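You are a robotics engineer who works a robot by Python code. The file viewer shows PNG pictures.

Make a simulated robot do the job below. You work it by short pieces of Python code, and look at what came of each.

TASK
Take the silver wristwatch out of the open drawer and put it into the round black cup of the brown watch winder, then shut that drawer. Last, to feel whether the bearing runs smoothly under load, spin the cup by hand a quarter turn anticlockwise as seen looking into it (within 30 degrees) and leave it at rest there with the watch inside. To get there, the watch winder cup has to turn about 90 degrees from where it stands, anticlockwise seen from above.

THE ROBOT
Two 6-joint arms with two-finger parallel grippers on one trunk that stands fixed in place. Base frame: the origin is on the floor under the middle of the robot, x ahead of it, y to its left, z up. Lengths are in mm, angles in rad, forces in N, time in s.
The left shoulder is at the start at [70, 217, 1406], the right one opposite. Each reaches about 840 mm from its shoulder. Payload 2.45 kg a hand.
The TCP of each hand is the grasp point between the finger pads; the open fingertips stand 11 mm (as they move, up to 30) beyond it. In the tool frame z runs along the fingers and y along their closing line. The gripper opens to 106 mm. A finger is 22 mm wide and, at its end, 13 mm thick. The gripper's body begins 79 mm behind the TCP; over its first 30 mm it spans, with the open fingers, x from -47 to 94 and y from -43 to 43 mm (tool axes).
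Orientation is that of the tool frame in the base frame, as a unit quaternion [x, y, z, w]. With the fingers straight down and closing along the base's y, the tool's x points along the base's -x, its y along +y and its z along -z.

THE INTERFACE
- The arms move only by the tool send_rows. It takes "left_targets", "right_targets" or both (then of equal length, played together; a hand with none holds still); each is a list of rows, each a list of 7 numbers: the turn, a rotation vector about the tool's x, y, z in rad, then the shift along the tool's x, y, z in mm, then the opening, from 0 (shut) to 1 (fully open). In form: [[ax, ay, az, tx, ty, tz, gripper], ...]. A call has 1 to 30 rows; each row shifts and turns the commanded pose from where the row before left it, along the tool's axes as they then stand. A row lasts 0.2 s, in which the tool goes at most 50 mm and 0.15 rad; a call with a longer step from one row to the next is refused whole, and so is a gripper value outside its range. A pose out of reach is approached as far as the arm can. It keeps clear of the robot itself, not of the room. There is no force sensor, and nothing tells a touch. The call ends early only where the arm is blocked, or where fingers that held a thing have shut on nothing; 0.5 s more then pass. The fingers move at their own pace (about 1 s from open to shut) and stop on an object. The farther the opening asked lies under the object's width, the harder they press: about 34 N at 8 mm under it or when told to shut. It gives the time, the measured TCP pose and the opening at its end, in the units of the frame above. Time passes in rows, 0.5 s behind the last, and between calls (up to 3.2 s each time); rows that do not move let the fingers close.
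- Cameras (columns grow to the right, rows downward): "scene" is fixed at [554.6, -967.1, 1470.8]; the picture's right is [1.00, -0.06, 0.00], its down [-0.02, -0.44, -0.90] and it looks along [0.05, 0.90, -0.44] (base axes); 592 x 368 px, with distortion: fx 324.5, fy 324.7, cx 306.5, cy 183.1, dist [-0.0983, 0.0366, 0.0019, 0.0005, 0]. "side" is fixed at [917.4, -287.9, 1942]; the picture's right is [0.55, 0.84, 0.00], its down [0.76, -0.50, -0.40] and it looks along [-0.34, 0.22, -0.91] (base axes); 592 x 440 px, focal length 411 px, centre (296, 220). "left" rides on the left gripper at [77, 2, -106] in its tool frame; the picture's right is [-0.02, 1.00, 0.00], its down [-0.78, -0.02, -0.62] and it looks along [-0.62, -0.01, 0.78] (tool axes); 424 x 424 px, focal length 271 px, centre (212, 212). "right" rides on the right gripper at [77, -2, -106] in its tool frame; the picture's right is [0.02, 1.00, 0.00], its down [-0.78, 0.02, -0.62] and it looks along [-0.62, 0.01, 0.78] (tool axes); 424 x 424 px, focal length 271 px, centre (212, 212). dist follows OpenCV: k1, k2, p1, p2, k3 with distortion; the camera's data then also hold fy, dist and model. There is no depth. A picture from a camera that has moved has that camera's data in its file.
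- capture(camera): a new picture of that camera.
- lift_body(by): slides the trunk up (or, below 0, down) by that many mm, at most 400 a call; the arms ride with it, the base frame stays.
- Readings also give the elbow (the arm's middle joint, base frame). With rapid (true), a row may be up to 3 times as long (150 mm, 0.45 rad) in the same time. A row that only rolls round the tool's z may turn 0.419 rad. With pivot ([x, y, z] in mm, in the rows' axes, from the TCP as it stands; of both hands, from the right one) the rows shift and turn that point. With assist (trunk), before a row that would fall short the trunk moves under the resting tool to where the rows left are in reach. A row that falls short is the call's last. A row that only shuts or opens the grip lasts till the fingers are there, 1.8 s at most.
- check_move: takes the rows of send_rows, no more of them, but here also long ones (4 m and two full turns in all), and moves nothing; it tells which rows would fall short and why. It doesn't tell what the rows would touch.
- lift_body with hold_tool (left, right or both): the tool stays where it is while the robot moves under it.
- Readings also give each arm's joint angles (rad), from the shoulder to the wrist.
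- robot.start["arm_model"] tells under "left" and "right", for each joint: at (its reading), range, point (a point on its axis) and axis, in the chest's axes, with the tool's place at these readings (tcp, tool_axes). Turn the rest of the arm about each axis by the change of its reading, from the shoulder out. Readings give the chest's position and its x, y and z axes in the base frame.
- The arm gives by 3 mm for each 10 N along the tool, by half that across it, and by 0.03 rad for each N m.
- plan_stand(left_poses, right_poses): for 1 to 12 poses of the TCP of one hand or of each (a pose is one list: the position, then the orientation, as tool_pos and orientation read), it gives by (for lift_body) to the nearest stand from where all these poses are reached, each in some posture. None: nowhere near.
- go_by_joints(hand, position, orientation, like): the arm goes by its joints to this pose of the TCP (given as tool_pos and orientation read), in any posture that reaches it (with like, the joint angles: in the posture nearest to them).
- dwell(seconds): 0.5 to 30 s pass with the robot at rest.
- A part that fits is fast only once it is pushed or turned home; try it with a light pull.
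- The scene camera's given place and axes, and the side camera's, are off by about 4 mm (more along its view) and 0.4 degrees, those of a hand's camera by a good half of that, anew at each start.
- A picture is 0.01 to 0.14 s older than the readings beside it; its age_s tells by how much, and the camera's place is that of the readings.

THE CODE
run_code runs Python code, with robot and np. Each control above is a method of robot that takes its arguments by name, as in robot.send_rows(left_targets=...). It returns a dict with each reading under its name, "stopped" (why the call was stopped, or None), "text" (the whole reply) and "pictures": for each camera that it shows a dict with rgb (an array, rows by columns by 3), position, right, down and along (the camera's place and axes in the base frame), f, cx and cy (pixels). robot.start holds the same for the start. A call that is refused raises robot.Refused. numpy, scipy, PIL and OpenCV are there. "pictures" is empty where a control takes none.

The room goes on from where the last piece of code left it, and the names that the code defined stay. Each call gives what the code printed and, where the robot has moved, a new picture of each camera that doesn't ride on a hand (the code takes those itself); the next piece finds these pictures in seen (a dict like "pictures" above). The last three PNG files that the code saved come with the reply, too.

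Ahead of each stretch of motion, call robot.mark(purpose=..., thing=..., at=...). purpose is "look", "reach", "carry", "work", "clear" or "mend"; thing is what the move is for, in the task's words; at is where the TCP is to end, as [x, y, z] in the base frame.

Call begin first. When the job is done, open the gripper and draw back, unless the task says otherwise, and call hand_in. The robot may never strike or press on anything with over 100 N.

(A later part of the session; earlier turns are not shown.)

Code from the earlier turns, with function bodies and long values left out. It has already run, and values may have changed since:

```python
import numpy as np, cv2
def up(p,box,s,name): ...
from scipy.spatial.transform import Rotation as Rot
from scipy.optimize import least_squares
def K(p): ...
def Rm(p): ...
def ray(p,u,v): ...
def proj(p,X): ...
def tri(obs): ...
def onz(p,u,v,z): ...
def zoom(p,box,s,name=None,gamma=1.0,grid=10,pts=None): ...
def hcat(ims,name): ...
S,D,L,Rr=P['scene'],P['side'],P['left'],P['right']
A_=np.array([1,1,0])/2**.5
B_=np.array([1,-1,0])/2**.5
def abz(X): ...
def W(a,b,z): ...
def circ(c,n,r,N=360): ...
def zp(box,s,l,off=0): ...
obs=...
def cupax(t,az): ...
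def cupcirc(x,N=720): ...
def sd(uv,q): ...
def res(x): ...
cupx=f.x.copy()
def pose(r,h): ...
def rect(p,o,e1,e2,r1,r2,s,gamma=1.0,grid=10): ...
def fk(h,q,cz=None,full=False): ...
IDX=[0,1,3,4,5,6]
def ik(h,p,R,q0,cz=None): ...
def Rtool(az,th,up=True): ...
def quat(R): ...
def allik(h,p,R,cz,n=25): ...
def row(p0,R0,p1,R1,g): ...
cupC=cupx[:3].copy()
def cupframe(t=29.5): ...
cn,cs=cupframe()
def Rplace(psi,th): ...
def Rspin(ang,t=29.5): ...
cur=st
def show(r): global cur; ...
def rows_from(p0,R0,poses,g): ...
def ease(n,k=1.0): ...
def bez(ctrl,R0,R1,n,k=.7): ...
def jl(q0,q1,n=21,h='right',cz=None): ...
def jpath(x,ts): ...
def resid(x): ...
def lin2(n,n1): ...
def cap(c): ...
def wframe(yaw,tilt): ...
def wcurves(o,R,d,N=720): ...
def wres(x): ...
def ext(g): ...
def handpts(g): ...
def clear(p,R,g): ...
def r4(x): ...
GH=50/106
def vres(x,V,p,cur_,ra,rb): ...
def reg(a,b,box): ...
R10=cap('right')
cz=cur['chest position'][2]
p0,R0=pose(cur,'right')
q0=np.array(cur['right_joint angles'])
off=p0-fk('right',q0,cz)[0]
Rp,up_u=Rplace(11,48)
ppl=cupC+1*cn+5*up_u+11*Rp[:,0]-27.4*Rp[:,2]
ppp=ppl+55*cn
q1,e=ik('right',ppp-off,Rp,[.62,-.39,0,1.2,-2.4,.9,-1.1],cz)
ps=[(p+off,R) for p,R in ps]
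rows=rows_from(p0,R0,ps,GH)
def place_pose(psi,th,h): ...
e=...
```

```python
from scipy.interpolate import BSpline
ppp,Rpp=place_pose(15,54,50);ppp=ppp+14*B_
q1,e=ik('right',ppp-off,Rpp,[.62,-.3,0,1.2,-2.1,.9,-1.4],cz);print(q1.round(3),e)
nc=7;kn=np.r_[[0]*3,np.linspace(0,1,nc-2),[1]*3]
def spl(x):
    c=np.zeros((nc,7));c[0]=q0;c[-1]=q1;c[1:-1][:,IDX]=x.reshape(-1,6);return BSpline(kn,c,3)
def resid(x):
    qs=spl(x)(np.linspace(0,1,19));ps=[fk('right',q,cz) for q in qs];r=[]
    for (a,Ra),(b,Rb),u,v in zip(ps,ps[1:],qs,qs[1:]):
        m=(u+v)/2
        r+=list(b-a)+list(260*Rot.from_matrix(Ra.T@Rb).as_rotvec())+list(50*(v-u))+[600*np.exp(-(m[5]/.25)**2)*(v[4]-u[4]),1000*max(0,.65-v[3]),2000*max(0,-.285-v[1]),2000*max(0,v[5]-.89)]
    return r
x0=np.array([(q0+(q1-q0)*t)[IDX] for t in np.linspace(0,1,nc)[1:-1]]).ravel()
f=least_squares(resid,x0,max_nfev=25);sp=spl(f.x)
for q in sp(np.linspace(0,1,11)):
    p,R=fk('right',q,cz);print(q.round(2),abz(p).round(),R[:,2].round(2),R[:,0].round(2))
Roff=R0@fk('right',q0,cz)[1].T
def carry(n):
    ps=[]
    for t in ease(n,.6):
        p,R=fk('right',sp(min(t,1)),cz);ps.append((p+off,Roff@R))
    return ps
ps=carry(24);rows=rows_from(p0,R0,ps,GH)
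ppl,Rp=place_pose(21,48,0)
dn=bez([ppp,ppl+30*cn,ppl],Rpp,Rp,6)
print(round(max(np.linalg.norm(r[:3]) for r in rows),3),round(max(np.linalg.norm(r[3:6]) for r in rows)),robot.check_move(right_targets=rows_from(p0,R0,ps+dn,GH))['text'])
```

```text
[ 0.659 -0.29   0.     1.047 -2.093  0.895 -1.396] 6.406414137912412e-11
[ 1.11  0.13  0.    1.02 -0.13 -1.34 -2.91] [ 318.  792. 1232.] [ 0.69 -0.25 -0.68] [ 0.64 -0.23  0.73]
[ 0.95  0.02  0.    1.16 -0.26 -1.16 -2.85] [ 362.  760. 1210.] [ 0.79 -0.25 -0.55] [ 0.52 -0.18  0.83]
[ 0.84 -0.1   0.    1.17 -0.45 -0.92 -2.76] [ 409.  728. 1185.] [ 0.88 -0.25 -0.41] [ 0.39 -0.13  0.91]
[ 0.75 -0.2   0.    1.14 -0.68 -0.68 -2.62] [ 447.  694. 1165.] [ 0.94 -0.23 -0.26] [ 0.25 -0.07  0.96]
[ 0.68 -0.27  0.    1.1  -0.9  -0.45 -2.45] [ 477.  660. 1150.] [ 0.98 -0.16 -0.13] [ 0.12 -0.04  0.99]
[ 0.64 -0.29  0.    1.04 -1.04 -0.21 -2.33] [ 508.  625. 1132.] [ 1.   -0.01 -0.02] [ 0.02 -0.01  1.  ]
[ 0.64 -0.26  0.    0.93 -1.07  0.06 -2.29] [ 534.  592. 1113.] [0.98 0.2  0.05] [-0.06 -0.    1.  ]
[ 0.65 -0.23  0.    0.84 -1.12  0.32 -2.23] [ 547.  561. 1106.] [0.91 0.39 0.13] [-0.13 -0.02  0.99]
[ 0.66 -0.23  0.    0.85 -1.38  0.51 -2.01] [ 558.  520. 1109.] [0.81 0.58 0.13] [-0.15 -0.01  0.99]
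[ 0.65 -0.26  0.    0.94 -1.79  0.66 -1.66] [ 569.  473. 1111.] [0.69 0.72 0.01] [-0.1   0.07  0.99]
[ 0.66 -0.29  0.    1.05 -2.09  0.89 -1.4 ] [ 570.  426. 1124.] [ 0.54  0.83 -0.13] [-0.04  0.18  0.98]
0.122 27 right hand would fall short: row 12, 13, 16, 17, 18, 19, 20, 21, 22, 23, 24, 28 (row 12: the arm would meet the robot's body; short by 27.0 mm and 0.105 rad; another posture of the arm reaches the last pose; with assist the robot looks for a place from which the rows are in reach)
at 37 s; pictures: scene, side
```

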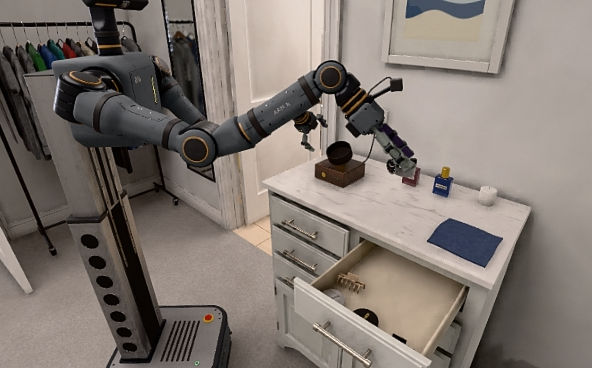

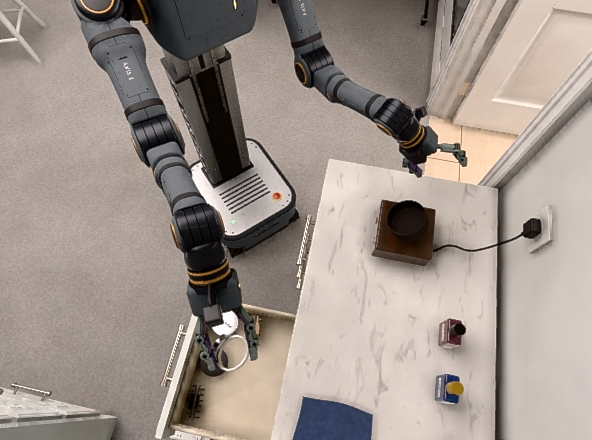

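```python
import re
for j1 in (.55,.62,.7,.78,.86,.95):
    qa=q0.copy();qa[0]=j1;qa[1]=-.1;qa[4]=-.6;qa[5]=-.9;qa[6]=-2.5
    Q=[q0+(qa-q0)*t for t in ease(4,0)]
    for j2 in np.linspace(-.15,-.40,26):
        q=qa.copy();q[1]=j2;Q.append(q)
    ps=[fk('right',q,cz) for q in Q];ps=[(p+off,Roff@R) for p,R in ps]
    t=robot.check_move(right_targets=rows_from(p0,R0,ps,GH))['text'];m=re.search(r'\(row (\d+): ([^;]*;[^;]*)',t)
    print(j1,(round(Q[int(m.group(1))-1][1],3),m.group(2)) if m else t)
```

```text
0.55 (np.float64(-0.26), "the arm would meet the robot's body; short by 8.0 mm and 0.017 rad")
0.62 (np.float64(-0.28), "the arm would meet the robot's body; short by 6.0 mm and 0.0 rad")
0.7 (np.float64(-0.3), "the arm would meet the robot's body; short by 5.0 mm and 0.0 rad")
0.78 (np.float64(-0.32), "the arm would meet the robot's body; short by 4.0 mm and 0.0 rad")
0.86 (np.float64(-0.34), "the arm would meet the robot's body; short by 6.0 mm and 0.0 rad")
0.95 (np.float64(-0.36), "the arm would meet the robot's body; short by 6.0 mm and 0.0 rad")
at 37 s; pictures: scene, side
```

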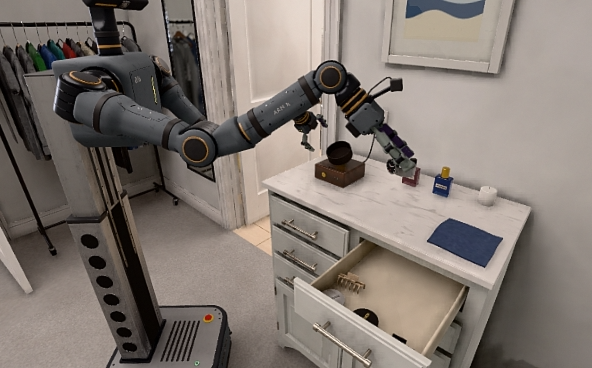

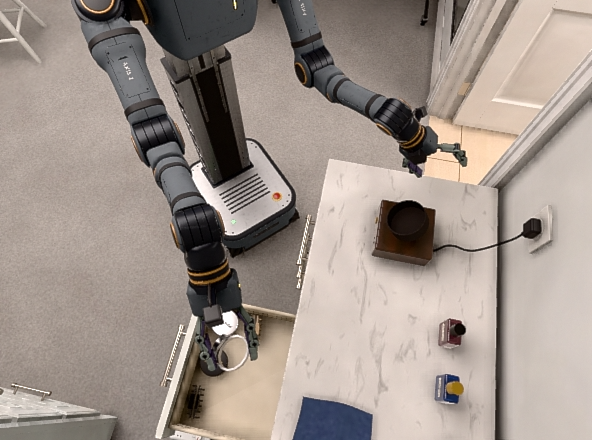

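```python
def marg(q): return round(q[1]+.25+.25*(q[0]-.55),3)
qg=[.7,-.3,0,1.,-2.1,.9,-1.4]
for psi,th,h,ds,db in [(22,49,0,0,0),(21,50,15,3,0),(19,52,30,8,0),(17,53,50,22,5),(15,53,50,22,12),(14,53,52,25,18)]:
    p,R=place_pose(psi,th,h);p=p+db*B_+ds*cs;q,e=ik('right',p-off,R,qg,cz);print((psi,th,h,ds,db),q.round(3),round(e,1),marg(q))
ppp,Rpp=place_pose(15,53,50);ppp=ppp+12*B_+22*cs
q1,e=ik('right',ppp-off,Roff.T@Rpp,qg,cz)
def resid(x):
    qs=spl(x)(np.linspace(0,1,19));ps=[fk('right',q,cz) for q in qs];r=[]
    for (a,Ra),(b,Rb),u,v in zip(ps,ps[1:],qs,qs[1:]):
        m=(u+v)/2
        r+=list(b-a)+list(260*Rot.from_matrix(Ra.T@Rb).as_rotvec())+list(50*(v-u))+[600*np.exp(-(m[5]/.25)**2)*(v[4]-u[4]),1000*max(0,.65-v[3]),2000*max(0,.03-(v[1]+.25+.25*(v[0]-.55))),2000*max(0,v[5]-.89),3*max(0,1142-b[2])]
    return r
x0=np.array([(q0+(q1-q0)*t)[IDX] for t in np.linspace(0,1,nc)[1:-1]]).ravel()
f=least_squares(resid,x0,max_nfev=25);sp=spl(f.x)
for q in sp(np.linspace(0,1,11)):
    p,R=fk('right',q,cz);print(q.round(2),abz(p).round(),R[:,2].round(2),marg(q))
ps=carry(24);rows=rows_from(p0,R0,ps,GH)
ppl,Rp=place_pose(22,49,0)
dn=bez([ppp,ppl+28*cn+4*cs,ppl],Rpp,Rp,6)
print(round(max(np.linalg.norm(r[:3]) for r in rows),3),round(max(np.linalg.norm(r[3:6]) for r in rows)),robot.check_move(right_targets=rows_from(p0,R0,ps+dn,GH))['text'])
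```

```text
(22, 49, 0, 0, 0) [ 0.827 -0.291  0.     0.703 -2.049  0.876 -1.592] 0.0 0.029
(21, 50, 15, 3, 0) [ 0.78  -0.296  0.     0.813 -2.084  0.898 -1.525] 0.0 0.011
(19, 52, 30, 8, 0) [ 0.737 -0.304  0.     0.902 -2.089  0.897 -1.478] 0.0 -0.008
(17, 53, 50, 22, 5) [ 0.739 -0.313  0.     0.957 -2.119  0.891 -1.402] 0.0 -0.015
(15, 53, 50, 22, 12) [ 0.735 -0.31   0.     0.962 -2.124  0.866 -1.377] 0.0 -0.014
(14, 53, 52, 25, 18) [ 0.748 -0.305  0.     0.951 -2.123  0.853 -1.362] 0.0 -0.006
[ 1.11  0.13  0.    1.02 -0.13 -1.34 -2.91] [ 318.  792. 1232.] [ 0.69 -0.25 -0.68] 0.52
[ 0.98  0.02  0.    1.13 -0.26 -1.16 -2.85] [ 368.  762. 1216.] [ 0.79 -0.25 -0.55] 0.373
[ 0.9  -0.1   0.    1.11 -0.44 -0.91 -2.76] [ 419.  733. 1196.] [ 0.88 -0.24 -0.41] 0.232
[ 0.83 -0.2   0.    1.05 -0.67 -0.67 -2.61] [ 463.  701. 1182.] [ 0.94 -0.22 -0.26] 0.12
[ 0.79 -0.26  0.    0.99 -0.88 -0.45 -2.44] [ 498.  669. 1174.] [ 0.98 -0.14 -0.13] 0.051
[ 0.78 -0.28  0.    0.91 -1.02 -0.22 -2.32] [ 533.  636. 1162.] [ 1.    0.01 -0.02] 0.03
[ 0.79 -0.26  0.    0.78 -1.05  0.06 -2.28] [ 562.  604. 1146.] [0.97 0.23 0.06] 0.055
[ 0.82 -0.23  0.    0.67 -1.1   0.32 -2.22] [ 576.  572. 1142.] [0.9  0.43 0.13] 0.09
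[ 0.83 -0.22  0.    0.67 -1.36  0.51 -2.  ] [ 587.  531. 1145.] [0.79 0.6  0.12] 0.096
[ 0.8  -0.26  0.    0.78 -1.78  0.65 -1.65] [ 596.  482. 1143.] [0.67 0.74 0.01] 0.058
[ 0.74 -0.31  0.    0.96 -2.12  0.87 -1.38] [ 589.  424. 1135.] [ 0.54  0.83 -0.14] -0.013
0.125 28 right hand would fall short: row 14, 15, 23, 24 (row 14: the arm can't take that pose from this posture; short by 18.0 mm and 0.105 rad; another posture of the arm reaches the last pose; with assist the robot looks for a place from which the rows are in reach)
at 37 s; pictures: scene, side
```

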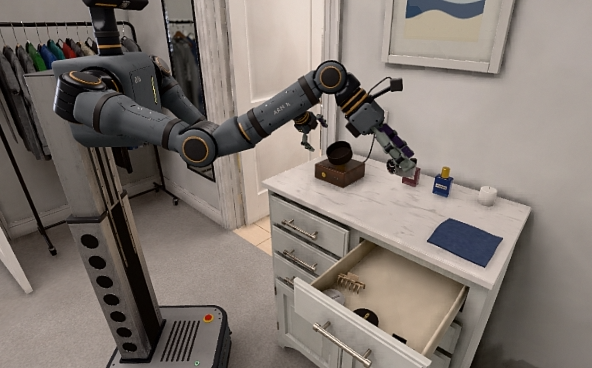

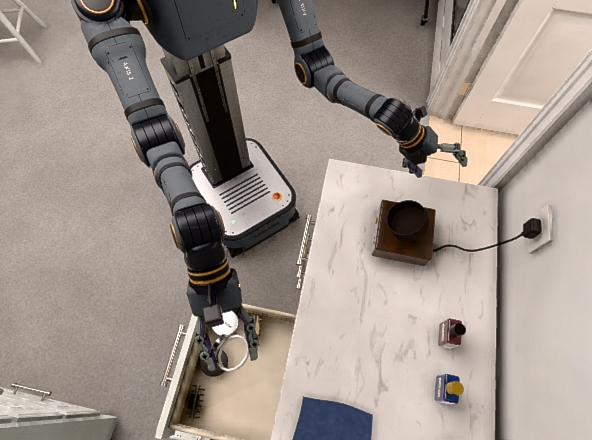

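```python
for psi,th,h,ds,db in [(21,52,30,8,3),(21,53,30,6,4),(19,55,48,20,12),(18,55,48,20,20),(17,55,50,20,30)]:
    p,R=place_pose(psi,th,h);p=p+db*B_+ds*cs;q,e=ik('right',p-off,R,qg,cz);print((psi,th,h,ds,db),q.round(3),round(e,1),marg(q))
def chk(ps):
    t=robot.check_move(right_targets=rows_from(p0,R0,ps,GH))['text']
    return t if 'every' in t else t[28:t.find('rad')+3]
for n in (20,21,22,23,26,30):
    print(n,chk(carry(n)[:int(n*.8)]))
for dq in (-.04,-.02,-.01,.01,.02,.04):
    ps=[]
    for t in ease(24,.6)[:19]:
        q=sp(t);p,R,pt=fk('right',q,cz,True)
        q2=q.copy();q2[5]+=.01;ax=Rot.from_matrix(fk('right',q2,cz)[1]@R.T).as_rotvec()/.01
        dR=Rot.from_rotvec(np.cross(ax,R[:,2])*dq*np.exp(-(q[5]/.8)**2)).as_matrix()
        ps.append((pt[5]+dR@(p-pt[5])+off,Roff@dR@R))
    print(dq,chk(ps))
```

```text
(21, 52, 30, 8, 3) [ 0.773 -0.288  0.     0.852 -2.054  0.918 -1.521] 0.0 0.018
(21, 53, 30, 6, 4) [ 0.768 -0.281  0.     0.845 -2.019  0.918 -1.549] 0.0 0.024
(19, 55, 48, 20, 12) [ 0.78  -0.279  0.     0.867 -1.996  0.901 -1.516] 0.0 0.029
(18, 55, 48, 20, 20) [ 0.791 -0.269  0.     0.85  -1.982  0.888 -1.515] 0.0 0.041
(17, 55, 50, 20, 30) [ 0.804 -0.255  0.     0.836 -1.967  0.879 -1.51 ] 0.0 0.058
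20  row 12, 13 (row 12: the arm can't take that pose from this posture; short by 24.0 mm and 0.14 rad
21  row 12, 13 (row 12: the arm can't take that pose from this posture; short by 13.0 mm and 0.07 rad
22  row 13, 14 (row 13: the arm can't take that pose from this posture; short by 21.0 mm and 0.122 rad
23  row 13, 14, 15 (row 13: the arm can't take that pose from this posture; short by 6.0 mm and 0.035 rad
26  row 15, 16, 17 (row 15: the arm can't take that pose from this posture; short by 16.0 mm and 0.087 rad
30  row 17, 18, 19 (row 17: the arm can't take that pose from this posture; short by 9.0 mm and 0.052 rad
-0.04  row 14, 15, 16, 17, 18 (row 14: the arm can't take that pose from this posture; short by 18.0 mm and 0.105 rad
-0.02  row 14, 15, 16, 17 (row 14: the arm can't take that pose from this posture; short by 18.0 mm and 0.105 rad
-0.01  row 14, 15, 16 (row 14: the arm can't take that pose from this posture; short by 18.0 mm and 0.105 rad
0.01  row 14 (row 14: the arm can't take that pose from this posture; short by 17.0 mm and 0.087 rad
0.02 every row is in reach
0.04  row 14, 15, 16, 17, 18, 19 (row 14: the arm can't take that pose from this posture; short by 17.0 mm and 0.087 rad
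at 37 s; pictures: scene, side
```

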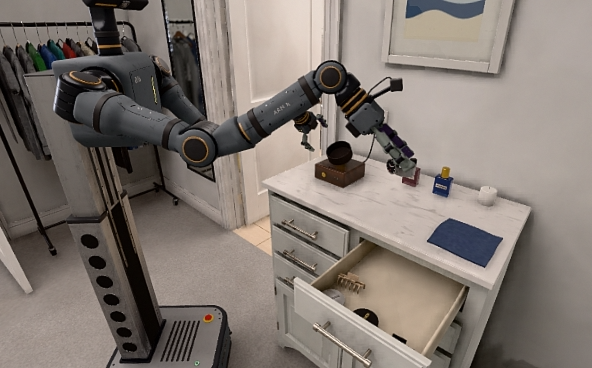

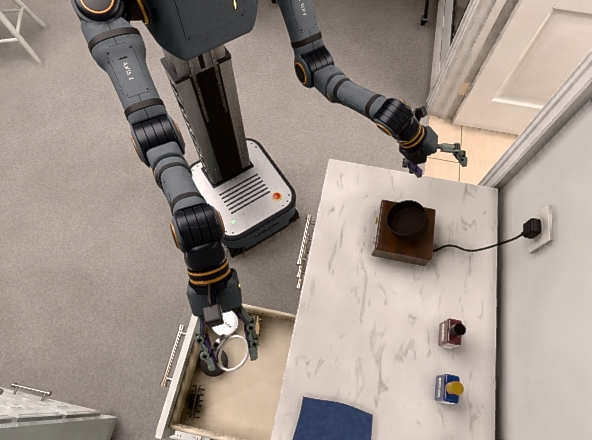

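```python
ppp,Rpp=place_pose(18,55,48);ppp=ppp+18*B_+20*cs
q1,e=ik('right',ppp-off,Roff.T@Rpp,qg,cz)
x0=np.array([(q0+(q1-q0)*t)[IDX] for t in np.linspace(0,1,nc)[1:-1]]).ravel()
f=least_squares(resid,x0,max_nfev=25);sp=spl(f.x)
def carry2(n,dq):
    ps=[]
    for t in ease(n,.6):
        t=min(t,1);q=sp(t);p,R,pt=fk('right',q,cz,True)
        q2=q.copy();q2[5]+=.01;ax=Rot.from_matrix(fk('right',q2,cz)[1]@R.T).as_rotvec()/.01
        dR=Rot.from_rotvec(np.cross(ax,R[:,2])*dq*max(0,1-(q[5]/.88)**2)).as_matrix()
        ps.append((pt[5]+dR@(p-pt[5])+off,Roff@dR@R))
    return ps
dn=bez([ppp,ppl+28*cn+4*cs,ppl],Rpp,Rp,6)
for n in (22,24):
    print(n,[(round(dq,3),'every' in chk(carry2(n,dq)+dn)) for dq in np.arange(.004,.036,.002)])
print(chk(carry2(24,.02)+dn))
print(np.array([abz(p) for p,R in carry2(24,.02)]).round()[::3])
```

```text
22 [(np.float64(0.004), False), (np.float64(0.006), False), (np.float64(0.008), True), (np.float64(0.01), True), (np.float64(0.012), True), (np.float64(0.014), True), (np.float64(0.016), True), (np.float64(0.018), True), (np.float64(0.02), True), (np.float64(0.022), True), (np.float64(0.024), True), (np.float64(0.026), True), (np.float64(0.028), True), (np.float64(0.03), True), (np.float64(0.032), True), (np.float64(0.034), True)]
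24 [(np.float64(0.004), False), (np.float64(0.006), False), (np.float64(0.008), False), (np.float64(0.01), True), (np.float64(0.012), True), (np.float64(0.014), True), (np.float64(0.016), True), (np.float64(0.018), True), (np.float64(0.02), True), (np.float64(0.022), True), (np.float64(0.024), True), (np.float64(0.026), True), (np.float64(0.028), True), (np.float64(0.03), True), (np.float64(0.032), True), (np.float64(0.034), True)]
every row is in reach
[[ 331.  788. 1225.]
 [ 376.  761. 1209.]
 [ 441.  722. 1185.]
 [ 499.  671. 1169.]
 [ 554.  618. 1145.]
 [ 580.  569. 1134.]
 [ 595.  507. 1139.]
 [ 597.  458. 1133.]]
at 37 s; pictures: scene, side
```

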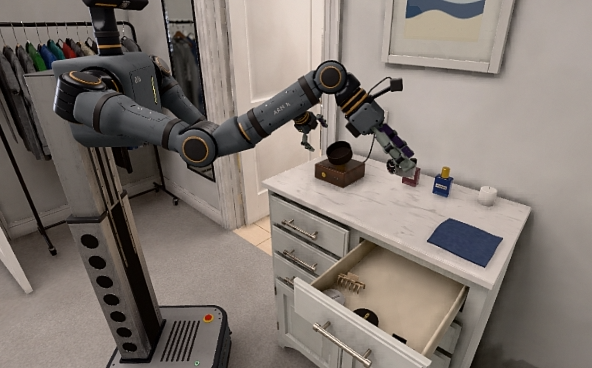

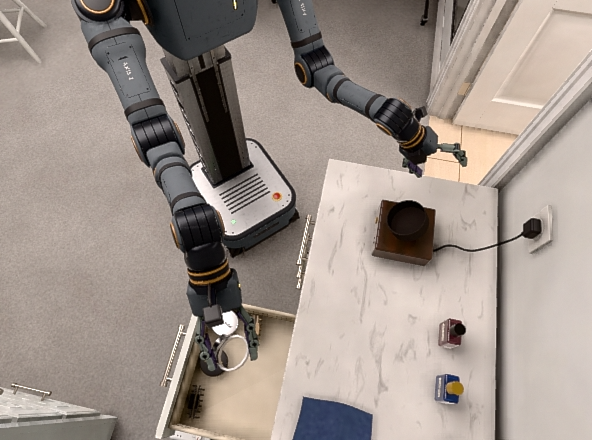

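```python
th0=np.radians(47);uT=np.array([np.cos(th0),0,np.sin(th0)]);wT=np.array([np.sin(th0),0,-np.cos(th0)]);yT=np.array([0,1.,0])
tt=np.linspace(0,2*np.pi,24,endpoint=False)[:,None]
puck=7.7*uT-54.5*wT+31*(np.cos(tt)*uT+np.sin(tt)*yT)
def cupco(X): d=X-cupC; return np.stack([d@B_,d@cs,d@cn],-1)
ps=carry2(24,.023)
for p,R in ps[14:]:
    c=cupco(p+np.vstack([puck,handpts(58)])@R.T);rr=np.hypot(c[:,0],c[:,1])
    print(np.hypot(np.maximum(0,rr-47),np.maximum(0,c[:,2])).min().round(1),end=' ')
rows=rows_from(p0,R0,ps,GH)
assert 'every' in robot.check_move(right_targets=rows)['text']
mn=min(np.hypot(np.maximum(0,np.hypot(c[:,0],c[:,1])-47),np.maximum(0,c[:,2])).min() for c in [cupco(p+np.vstack([puck,handpts(58)])@R.T) for p,R in ps])
assert mn>9
robot.mark(purpose='carry',thing='silver wristwatch',at=ppl.round().tolist())
show(robot.send_rows(right_targets=rows));print(ppp,quat(Rpp))
R11=cap('right');cur11=cur
Cc=cupcirc(cupx,120);pp=[(Cc['rimo'],'red'),(Cc['boto'],'cyan'),(Cc['floor'],'yellow')]
hcat([zoom(R11,(0,0,424,424),2,grid=0,gamma=.7),zoom(R11,(110,130,300,320),4.5,gamma=.5,pts=pp)],'a.png')
```

```text
106.0 92.2 80.3 60.7 41.2 26.5 19.9 17.9 17.0 16.5 stopped: None clock 42.6 chest [5.5, 0.3, 1336.1]
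left abz [ 691.4  251.9 1057.7] [667.0, 310.8, 1057.7] [0.353, 0.858, 0.345, 0.145] gap 106.2 [0.559, -0.037, 0.0, 1.473, -0.553, -1.447, -0.869]
right abz [ 591.9  433.8 1128.2] [725.3, 111.8, 1128.2] [0.616, 0.423, 0.601, -0.285] gap 58.0 [0.791, -0.269, 0.0, 0.85, -1.977, 0.887, -1.525]
[ 724.19873835  111.77381185 1127.03196022] [0.6170640247430357, 0.4207446094848728, 0.6003260770830254, -0.28603245293402235]
at 43 s; pictures: scene, side, a.png
```

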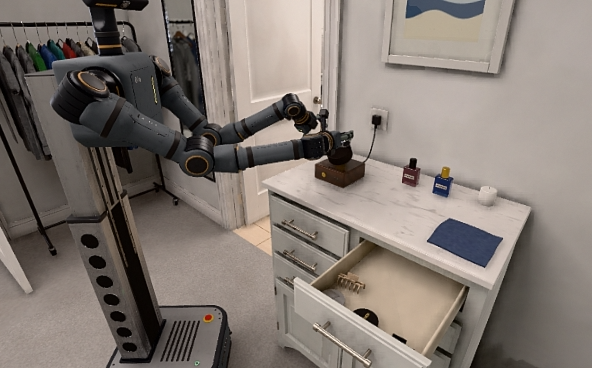

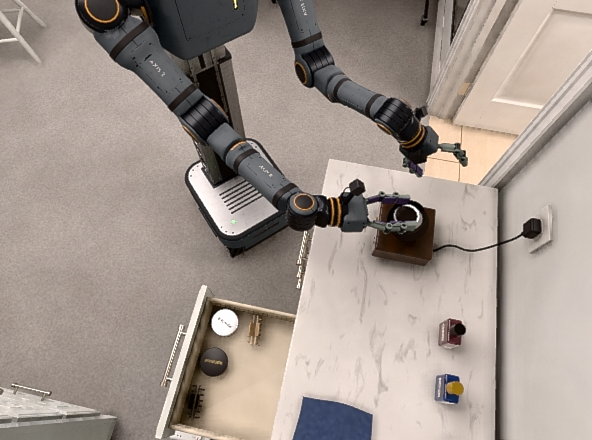

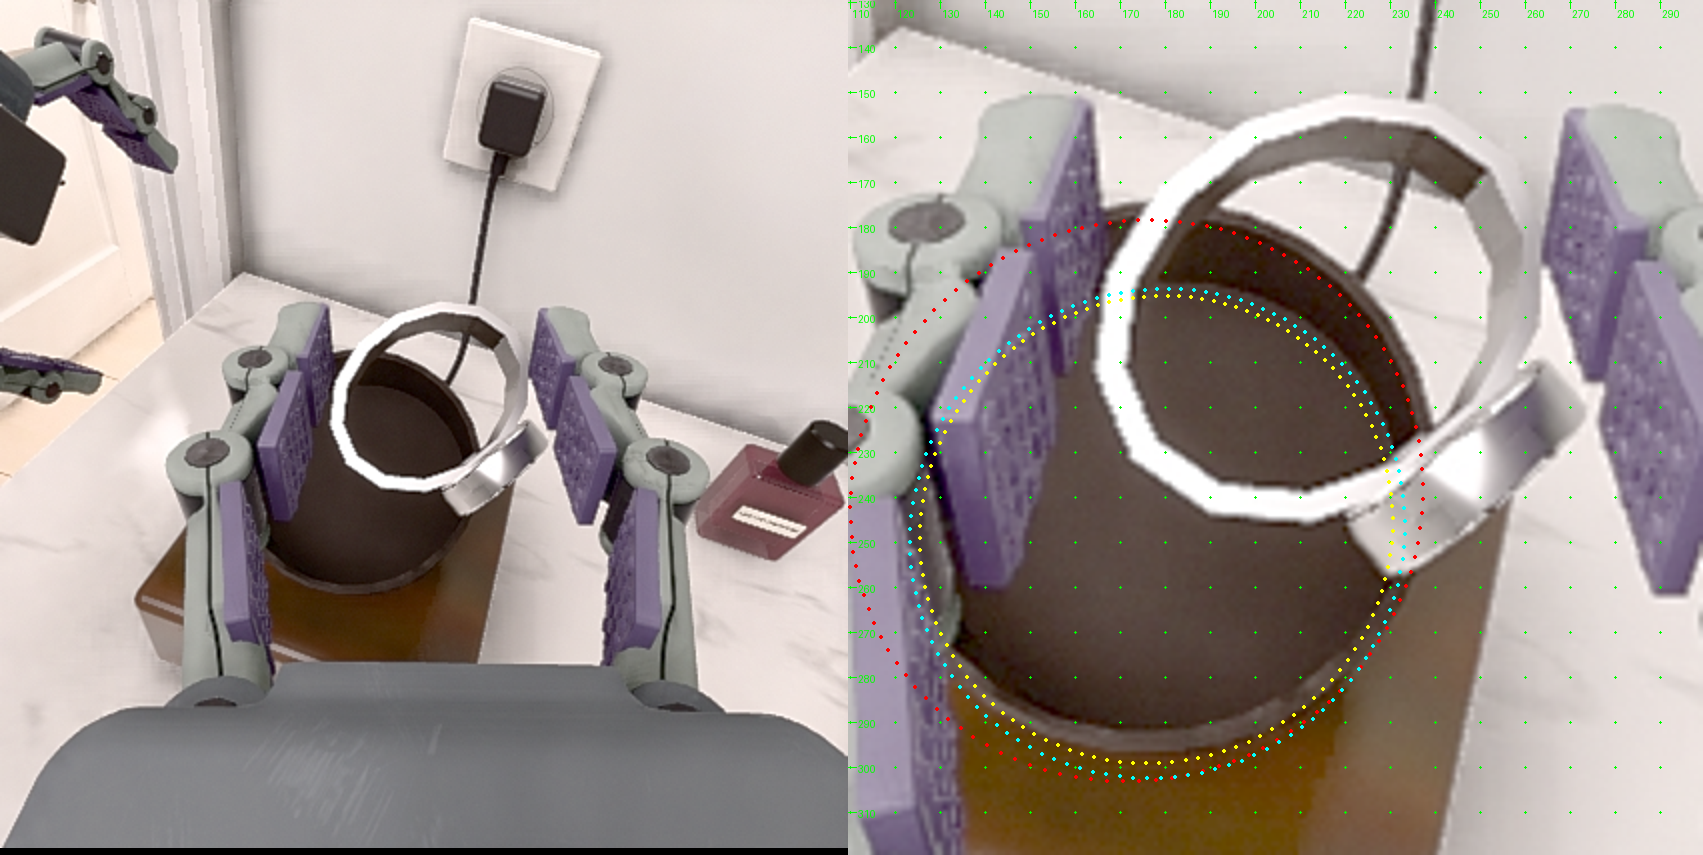

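```python
zoom(R11,(120,165,250,305),8,'a.png',gamma=.5)
L11=cap('left');S11=cap('scene');D11=cap('side')
hcat([zoom(L11,(0,0,424,424),1.6,grid=0,gamma=.7),zoom(S11,(305,110,375,195),8,gamma=.5)],'b.png')
```

```text
at 43 s; pictures: a.png, b.png
```

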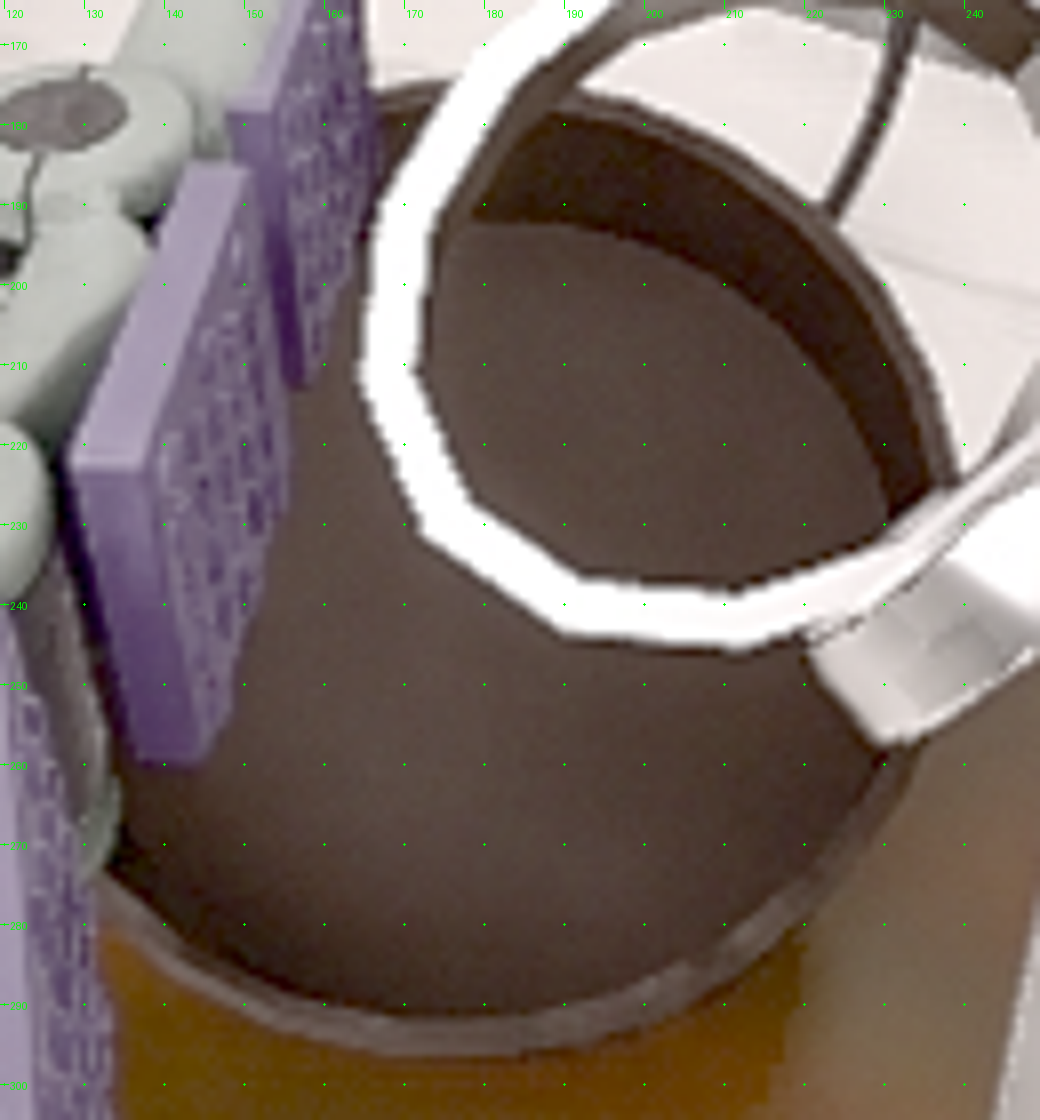

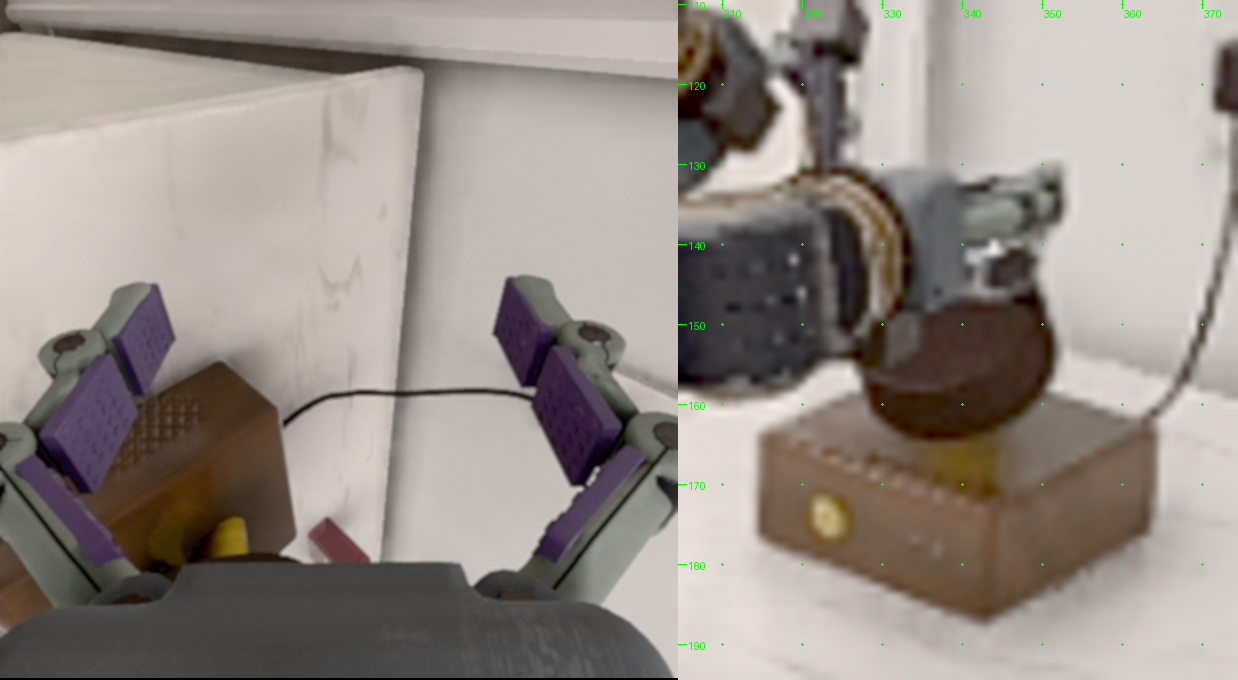

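```python
b6=(120,165)
obs2=[({id(L):0,id(D):1,id(S):2}[id(p)],p,k,l) for p,k,l in obs]+[
(3,R11,'rimo',zp(b6,8,[(380,92),(430,82),(600,94),(700,131),(800,197),(870,276),(925,370),(955,460),(905,790),(850,880),(770,962),(680,1017),(570,1048),(450,1057),(340,1046),(230,1008),(130,942)])),
(3,R11,'rimi',zp(b6,8,[(570,113),(660,137),(750,186),(830,262),(890,355),(925,460),(880,775),(810,875),(690,965),(580,1006),(450,1018),(330,1007),(220,968),(120,890)])),
(3,R11,'floor',zp(b6,8,[(480,221),(570,225),(660,250),(740,297),(810,365),(860,440),(885,510)]))]
def cupcirc2(x,N=720):
    c=x[:3];n=cupax(x[3],x[4]);R,H,Hi,t=x[5:9]
    return {'rimo':circ(c,n,R,N),'rimi':circ(c,n,R-t,N),'boto':circ(c-H*n,n,R,N),'floor':circ(c-Hi*n,n,R-t,N)}
def fitcup(obs2,sig):
    def res(x):
        C=cupcirc2(x);r=[]
        for j,p,k,l in obs2:
            uv=proj(p,C[k]+x[9+3*j:12+3*j]);r+=[sd(uv,np.array(q))/.4 for q in l]
        return r+list(x[9:]/np.repeat(sig,3))
    f=least_squares(res,list(cupx[:8])+[3]+[0]*(3*len(sig)),x_scale=[1,1,1,.01,.01]+[1]*(4+3*len(sig)))
    print(abz(f.x[:3]).round(1),np.degrees(f.x[3:5]).round(1),f.x[5:9].round(1),np.std(f.fun).round(2));print(abz(f.x[9:].reshape(-1,3)).round(1))
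    return f.x
cx2=fitcup(obs2,[2,6,6,2])
print('as the right camera sees it',abz(cx2[:3]+cx2[18:21]).round(1),cupco(cx2[:3]+cx2[18:21]).round(1))
```

```text
[ 620.8  411.9 1059.4] [  28.3 -135.3] [46.3 32.1 29.5  2.8] 1.01
[[-2.6 -1.  -0.1]
 [-3.6 -0.   2. ]
 [ 1.2 -0.5 -2.7]
 [ 2.9  1.1  0.1]]
as the right camera sees it [ 623.6  413.  1059.6] [ 1.4  4.5 -1. ]
at 43 s; pictures: none, as the robot has not moved
```

```python
cupC0=cupC.copy();cupC=cx2[:3]+cx2[18:21];cn,cs=cupframe(28.5)
Rp,u=Rplace(22.5,48.5)
ppl=cupC+2*cn+4.5*u-2.8*Rp[:,1]+11*Rp[:,0]-27.4*Rp[:,2]
q,e=ik('right',ppl-off,Rp,qg,cz);print(q.round(3),e,marg(q))
p1,R1=pose(cur,'right')
dn=bez([p1,ppl+46*cn+5*cs+2*B_,ppl+24*cn+2*cs,ppl],R1,Rp,9,.8)
for p,R in dn:
    c=cupco(p+puck@R.T);print(np.hypot(c[:,0],c[:,1]).max().round(1),c[:,2].min().round(1),end=' | ')
rows=rows_from(p1,R1,dn,GH)
ck=robot.check_move(right_targets=rows)['text'];print(ck);assert 'every' in ck
robot.mark(purpose='carry',thing='silver wristwatch',at=ppl.round().tolist())
show(robot.send_rows(right_targets=rows));print(ppl,quat(Rp))
R12=cap('right');cur12=cur
xx=cx2.copy();xx[:3]=cupC;Cc=cupcirc2(xx,120);pp=[(Cc['rimo'],'red'),(Cc['rimi'],'cyan'),(Cc['floor'],'yellow')]
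zoom(R12,(115,95,315,295),5.5,'a.png',gamma=.55,pts=pp)
hcat([zoom(cap('scene'),(305,120,375,195),9,gamma=.5),zoom(cap('side'),(350,180,445,275),8,gamma=.5)],'b.png')
```

```text
[ 0.85  -0.295  0.     0.686 -2.086  0.883 -1.562] 5.777213410420369e-13 0.03
54.0 17.8 | 49.1 16.5 | 44.0 13.3 | 39.7 7.8 | 36.7 0.1 | 34.9 -8.5 | 34.0 -16.8 | 33.8 -23.3 | 33.8 -26.7 | every row is in reach
stopped: None clock 44.8 chest [5.6, 0.4, 1336.2]
left abz [ 691.5  251.8 1057.7] [667.0, 310.9, 1057.7] [0.353, 0.858, 0.345, 0.145] gap 106.2 [0.559, -0.037, 0.0, 1.473, -0.553, -1.447, -0.869]
right abz [ 602.2  413.  1080. ] [717.8, 133.8, 1080.0] [0.638, 0.468, 0.552, -0.263] gap 58.0 [0.845, -0.295, 0.0, 0.693, -2.089, 0.876, -1.559]
[ 718.28265341  133.17010004 1080.17135231] [0.635619116867742, 0.4712382422798474, 0.5511134011823399, -0.264946931143776]
at 45 s; pictures: scene, side, a.png, b.png
```

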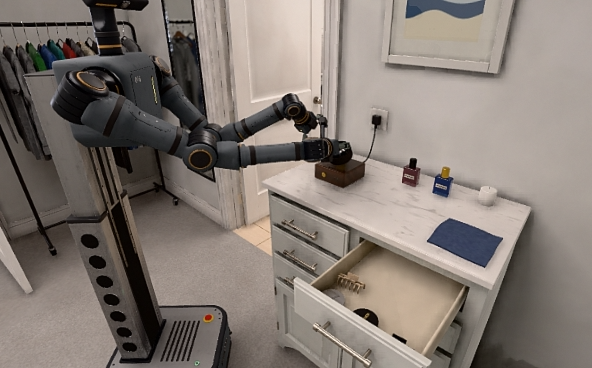

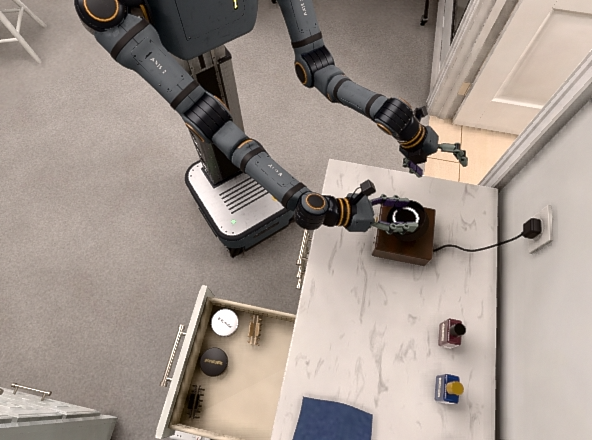

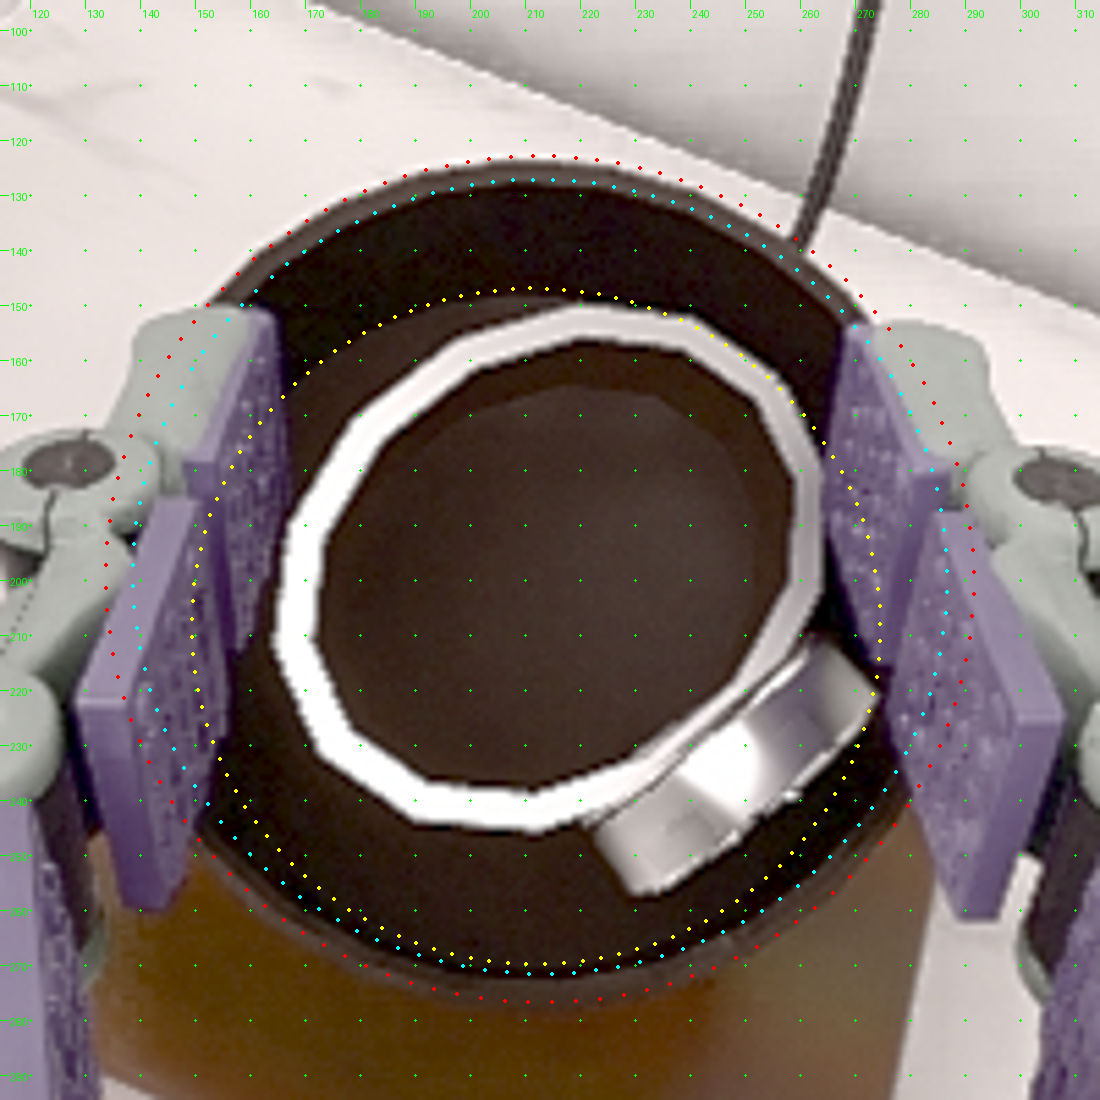

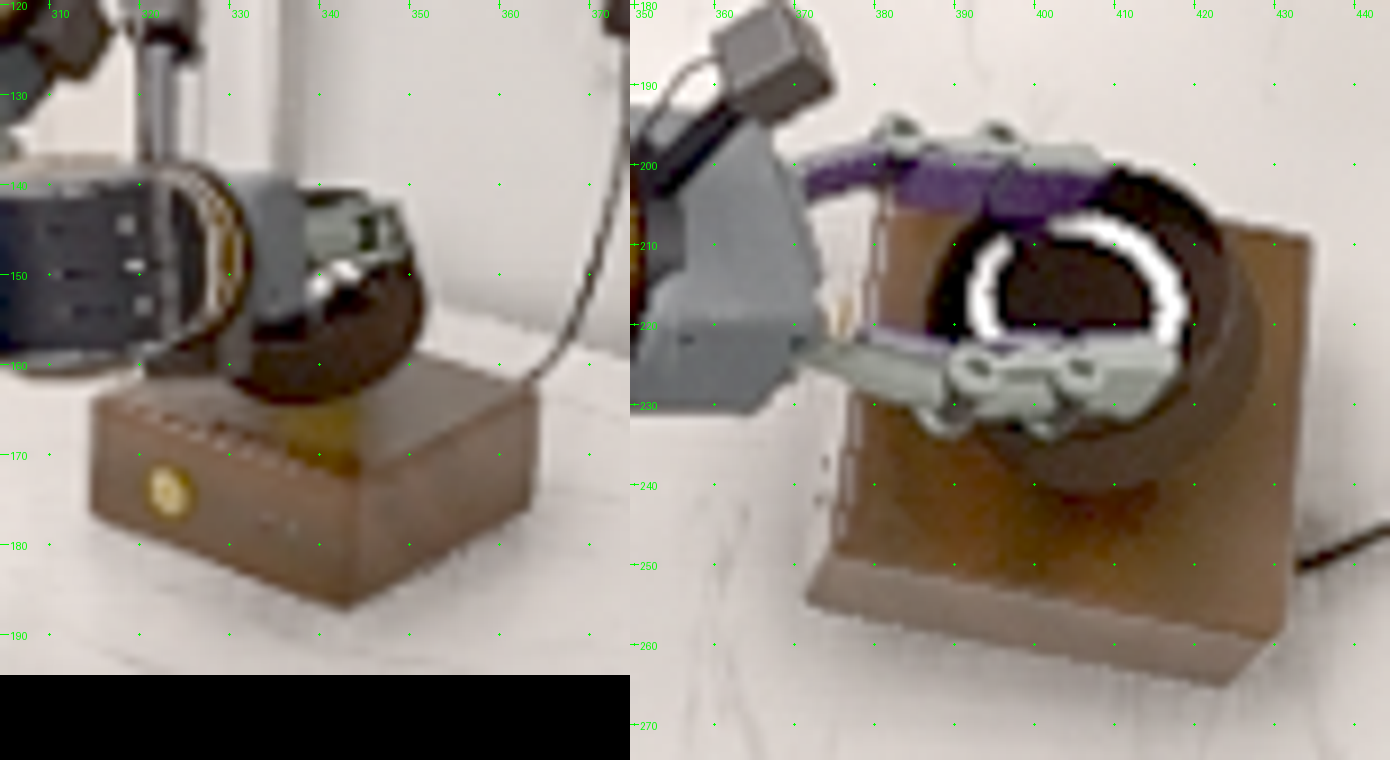

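```python
robot.mark(purpose='clear',thing='silver wristwatch',at=ppl.round().tolist())
show(robot.send_rows(right_targets=[[0,0,0,0,0,0,67/106]]))
R13=cap('right');cur13=cur
zoom(R13,(115,95,315,295),5.5,'a.png',gamma=.55)
```

```text
stopped: None clock 45.7 chest [5.1, 0.3, 1336.2]
left abz [ 691.3  251.7 1057.9] [666.8, 310.9, 1057.9] [0.353, 0.857, 0.346, 0.145] gap 106.2 [0.559, -0.037, 0.0, 1.471, -0.553, -1.447, -0.869]
right abz [ 602.5  412.8 1079.8] [717.9, 134.1, 1079.8] [0.638, 0.468, 0.552, -0.263] gap 66.4 [0.85, -0.295, 0.0, 0.684, -2.086, 0.873, -1.562]
at 46 s; pictures: scene, side, a.png
```

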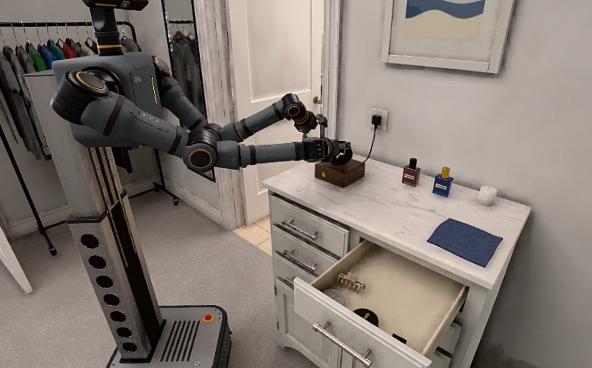

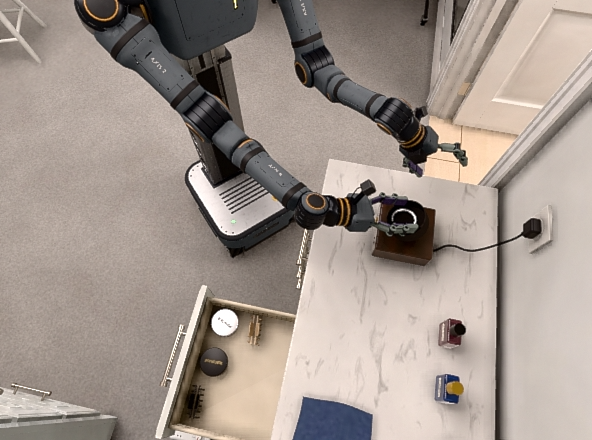

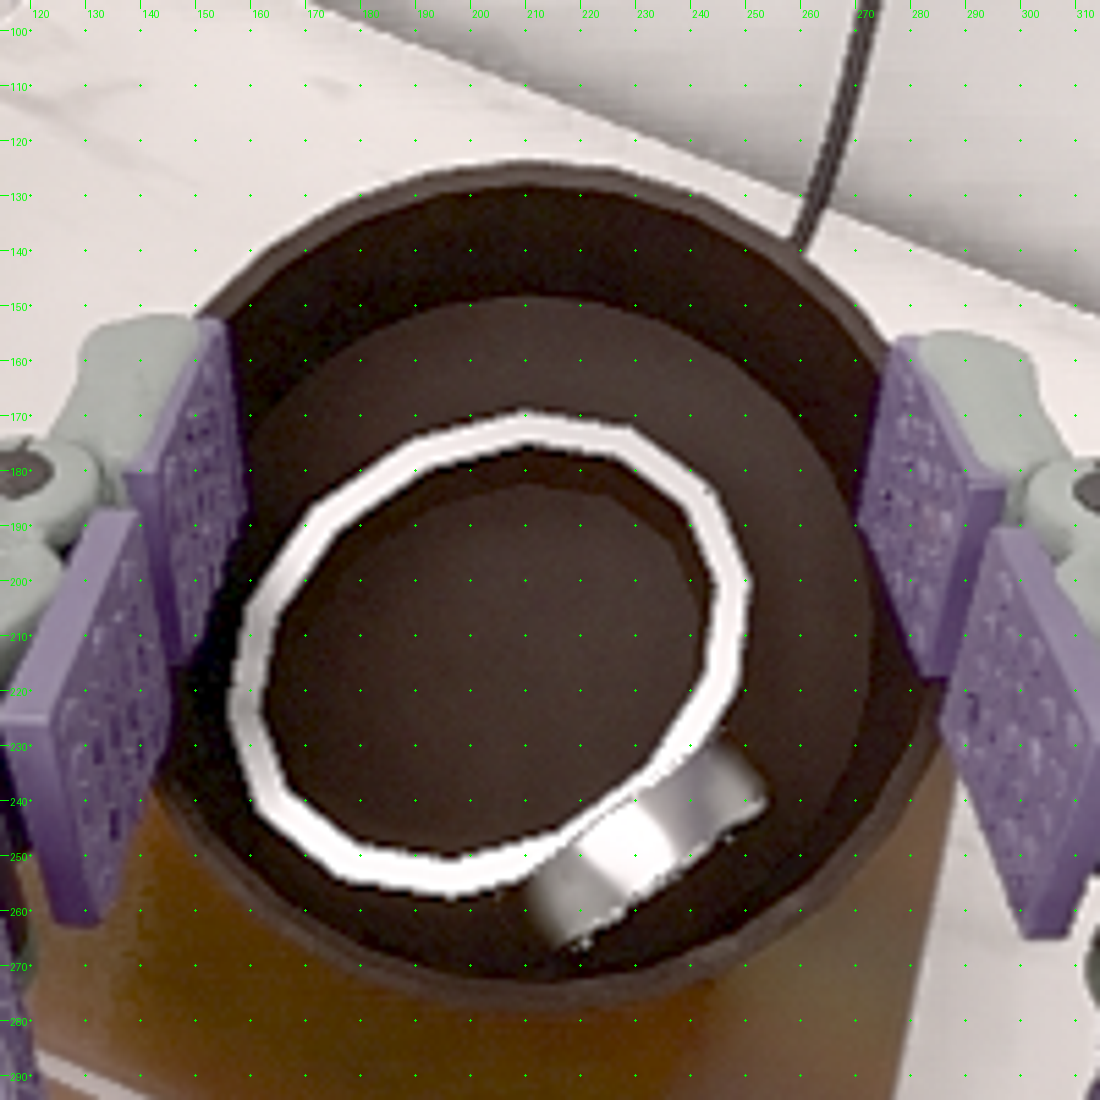

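```python
R14=cap('right');print(reg(R13,R14,(150,165,260,270)))
S14=cap('scene');D14=cap('side')
hcat([zoom(S14,(265,190,365,290),8),zoom(Rr,(265,95,375,205),7)],'a.png')
hcat([rect(D14,W(0,0,835),B_,-A_,(300,1020),(-430,-90),2,grid=20)],'b.png')
hcat([rect(S14,W(0,0,835),B_,-A_,(300,1020),(-430,-90),2,grid=20)],'c.png')
```

```text
(0.9995905942262672, array([[ 1.0003e+00, -4.0000e-04,  5.9000e-03],
       [ 6.0000e-04,  1.0003e+00, -5.0100e-02]], dtype=float32))
at 46 s; pictures: a.png, b.png, c.png
```

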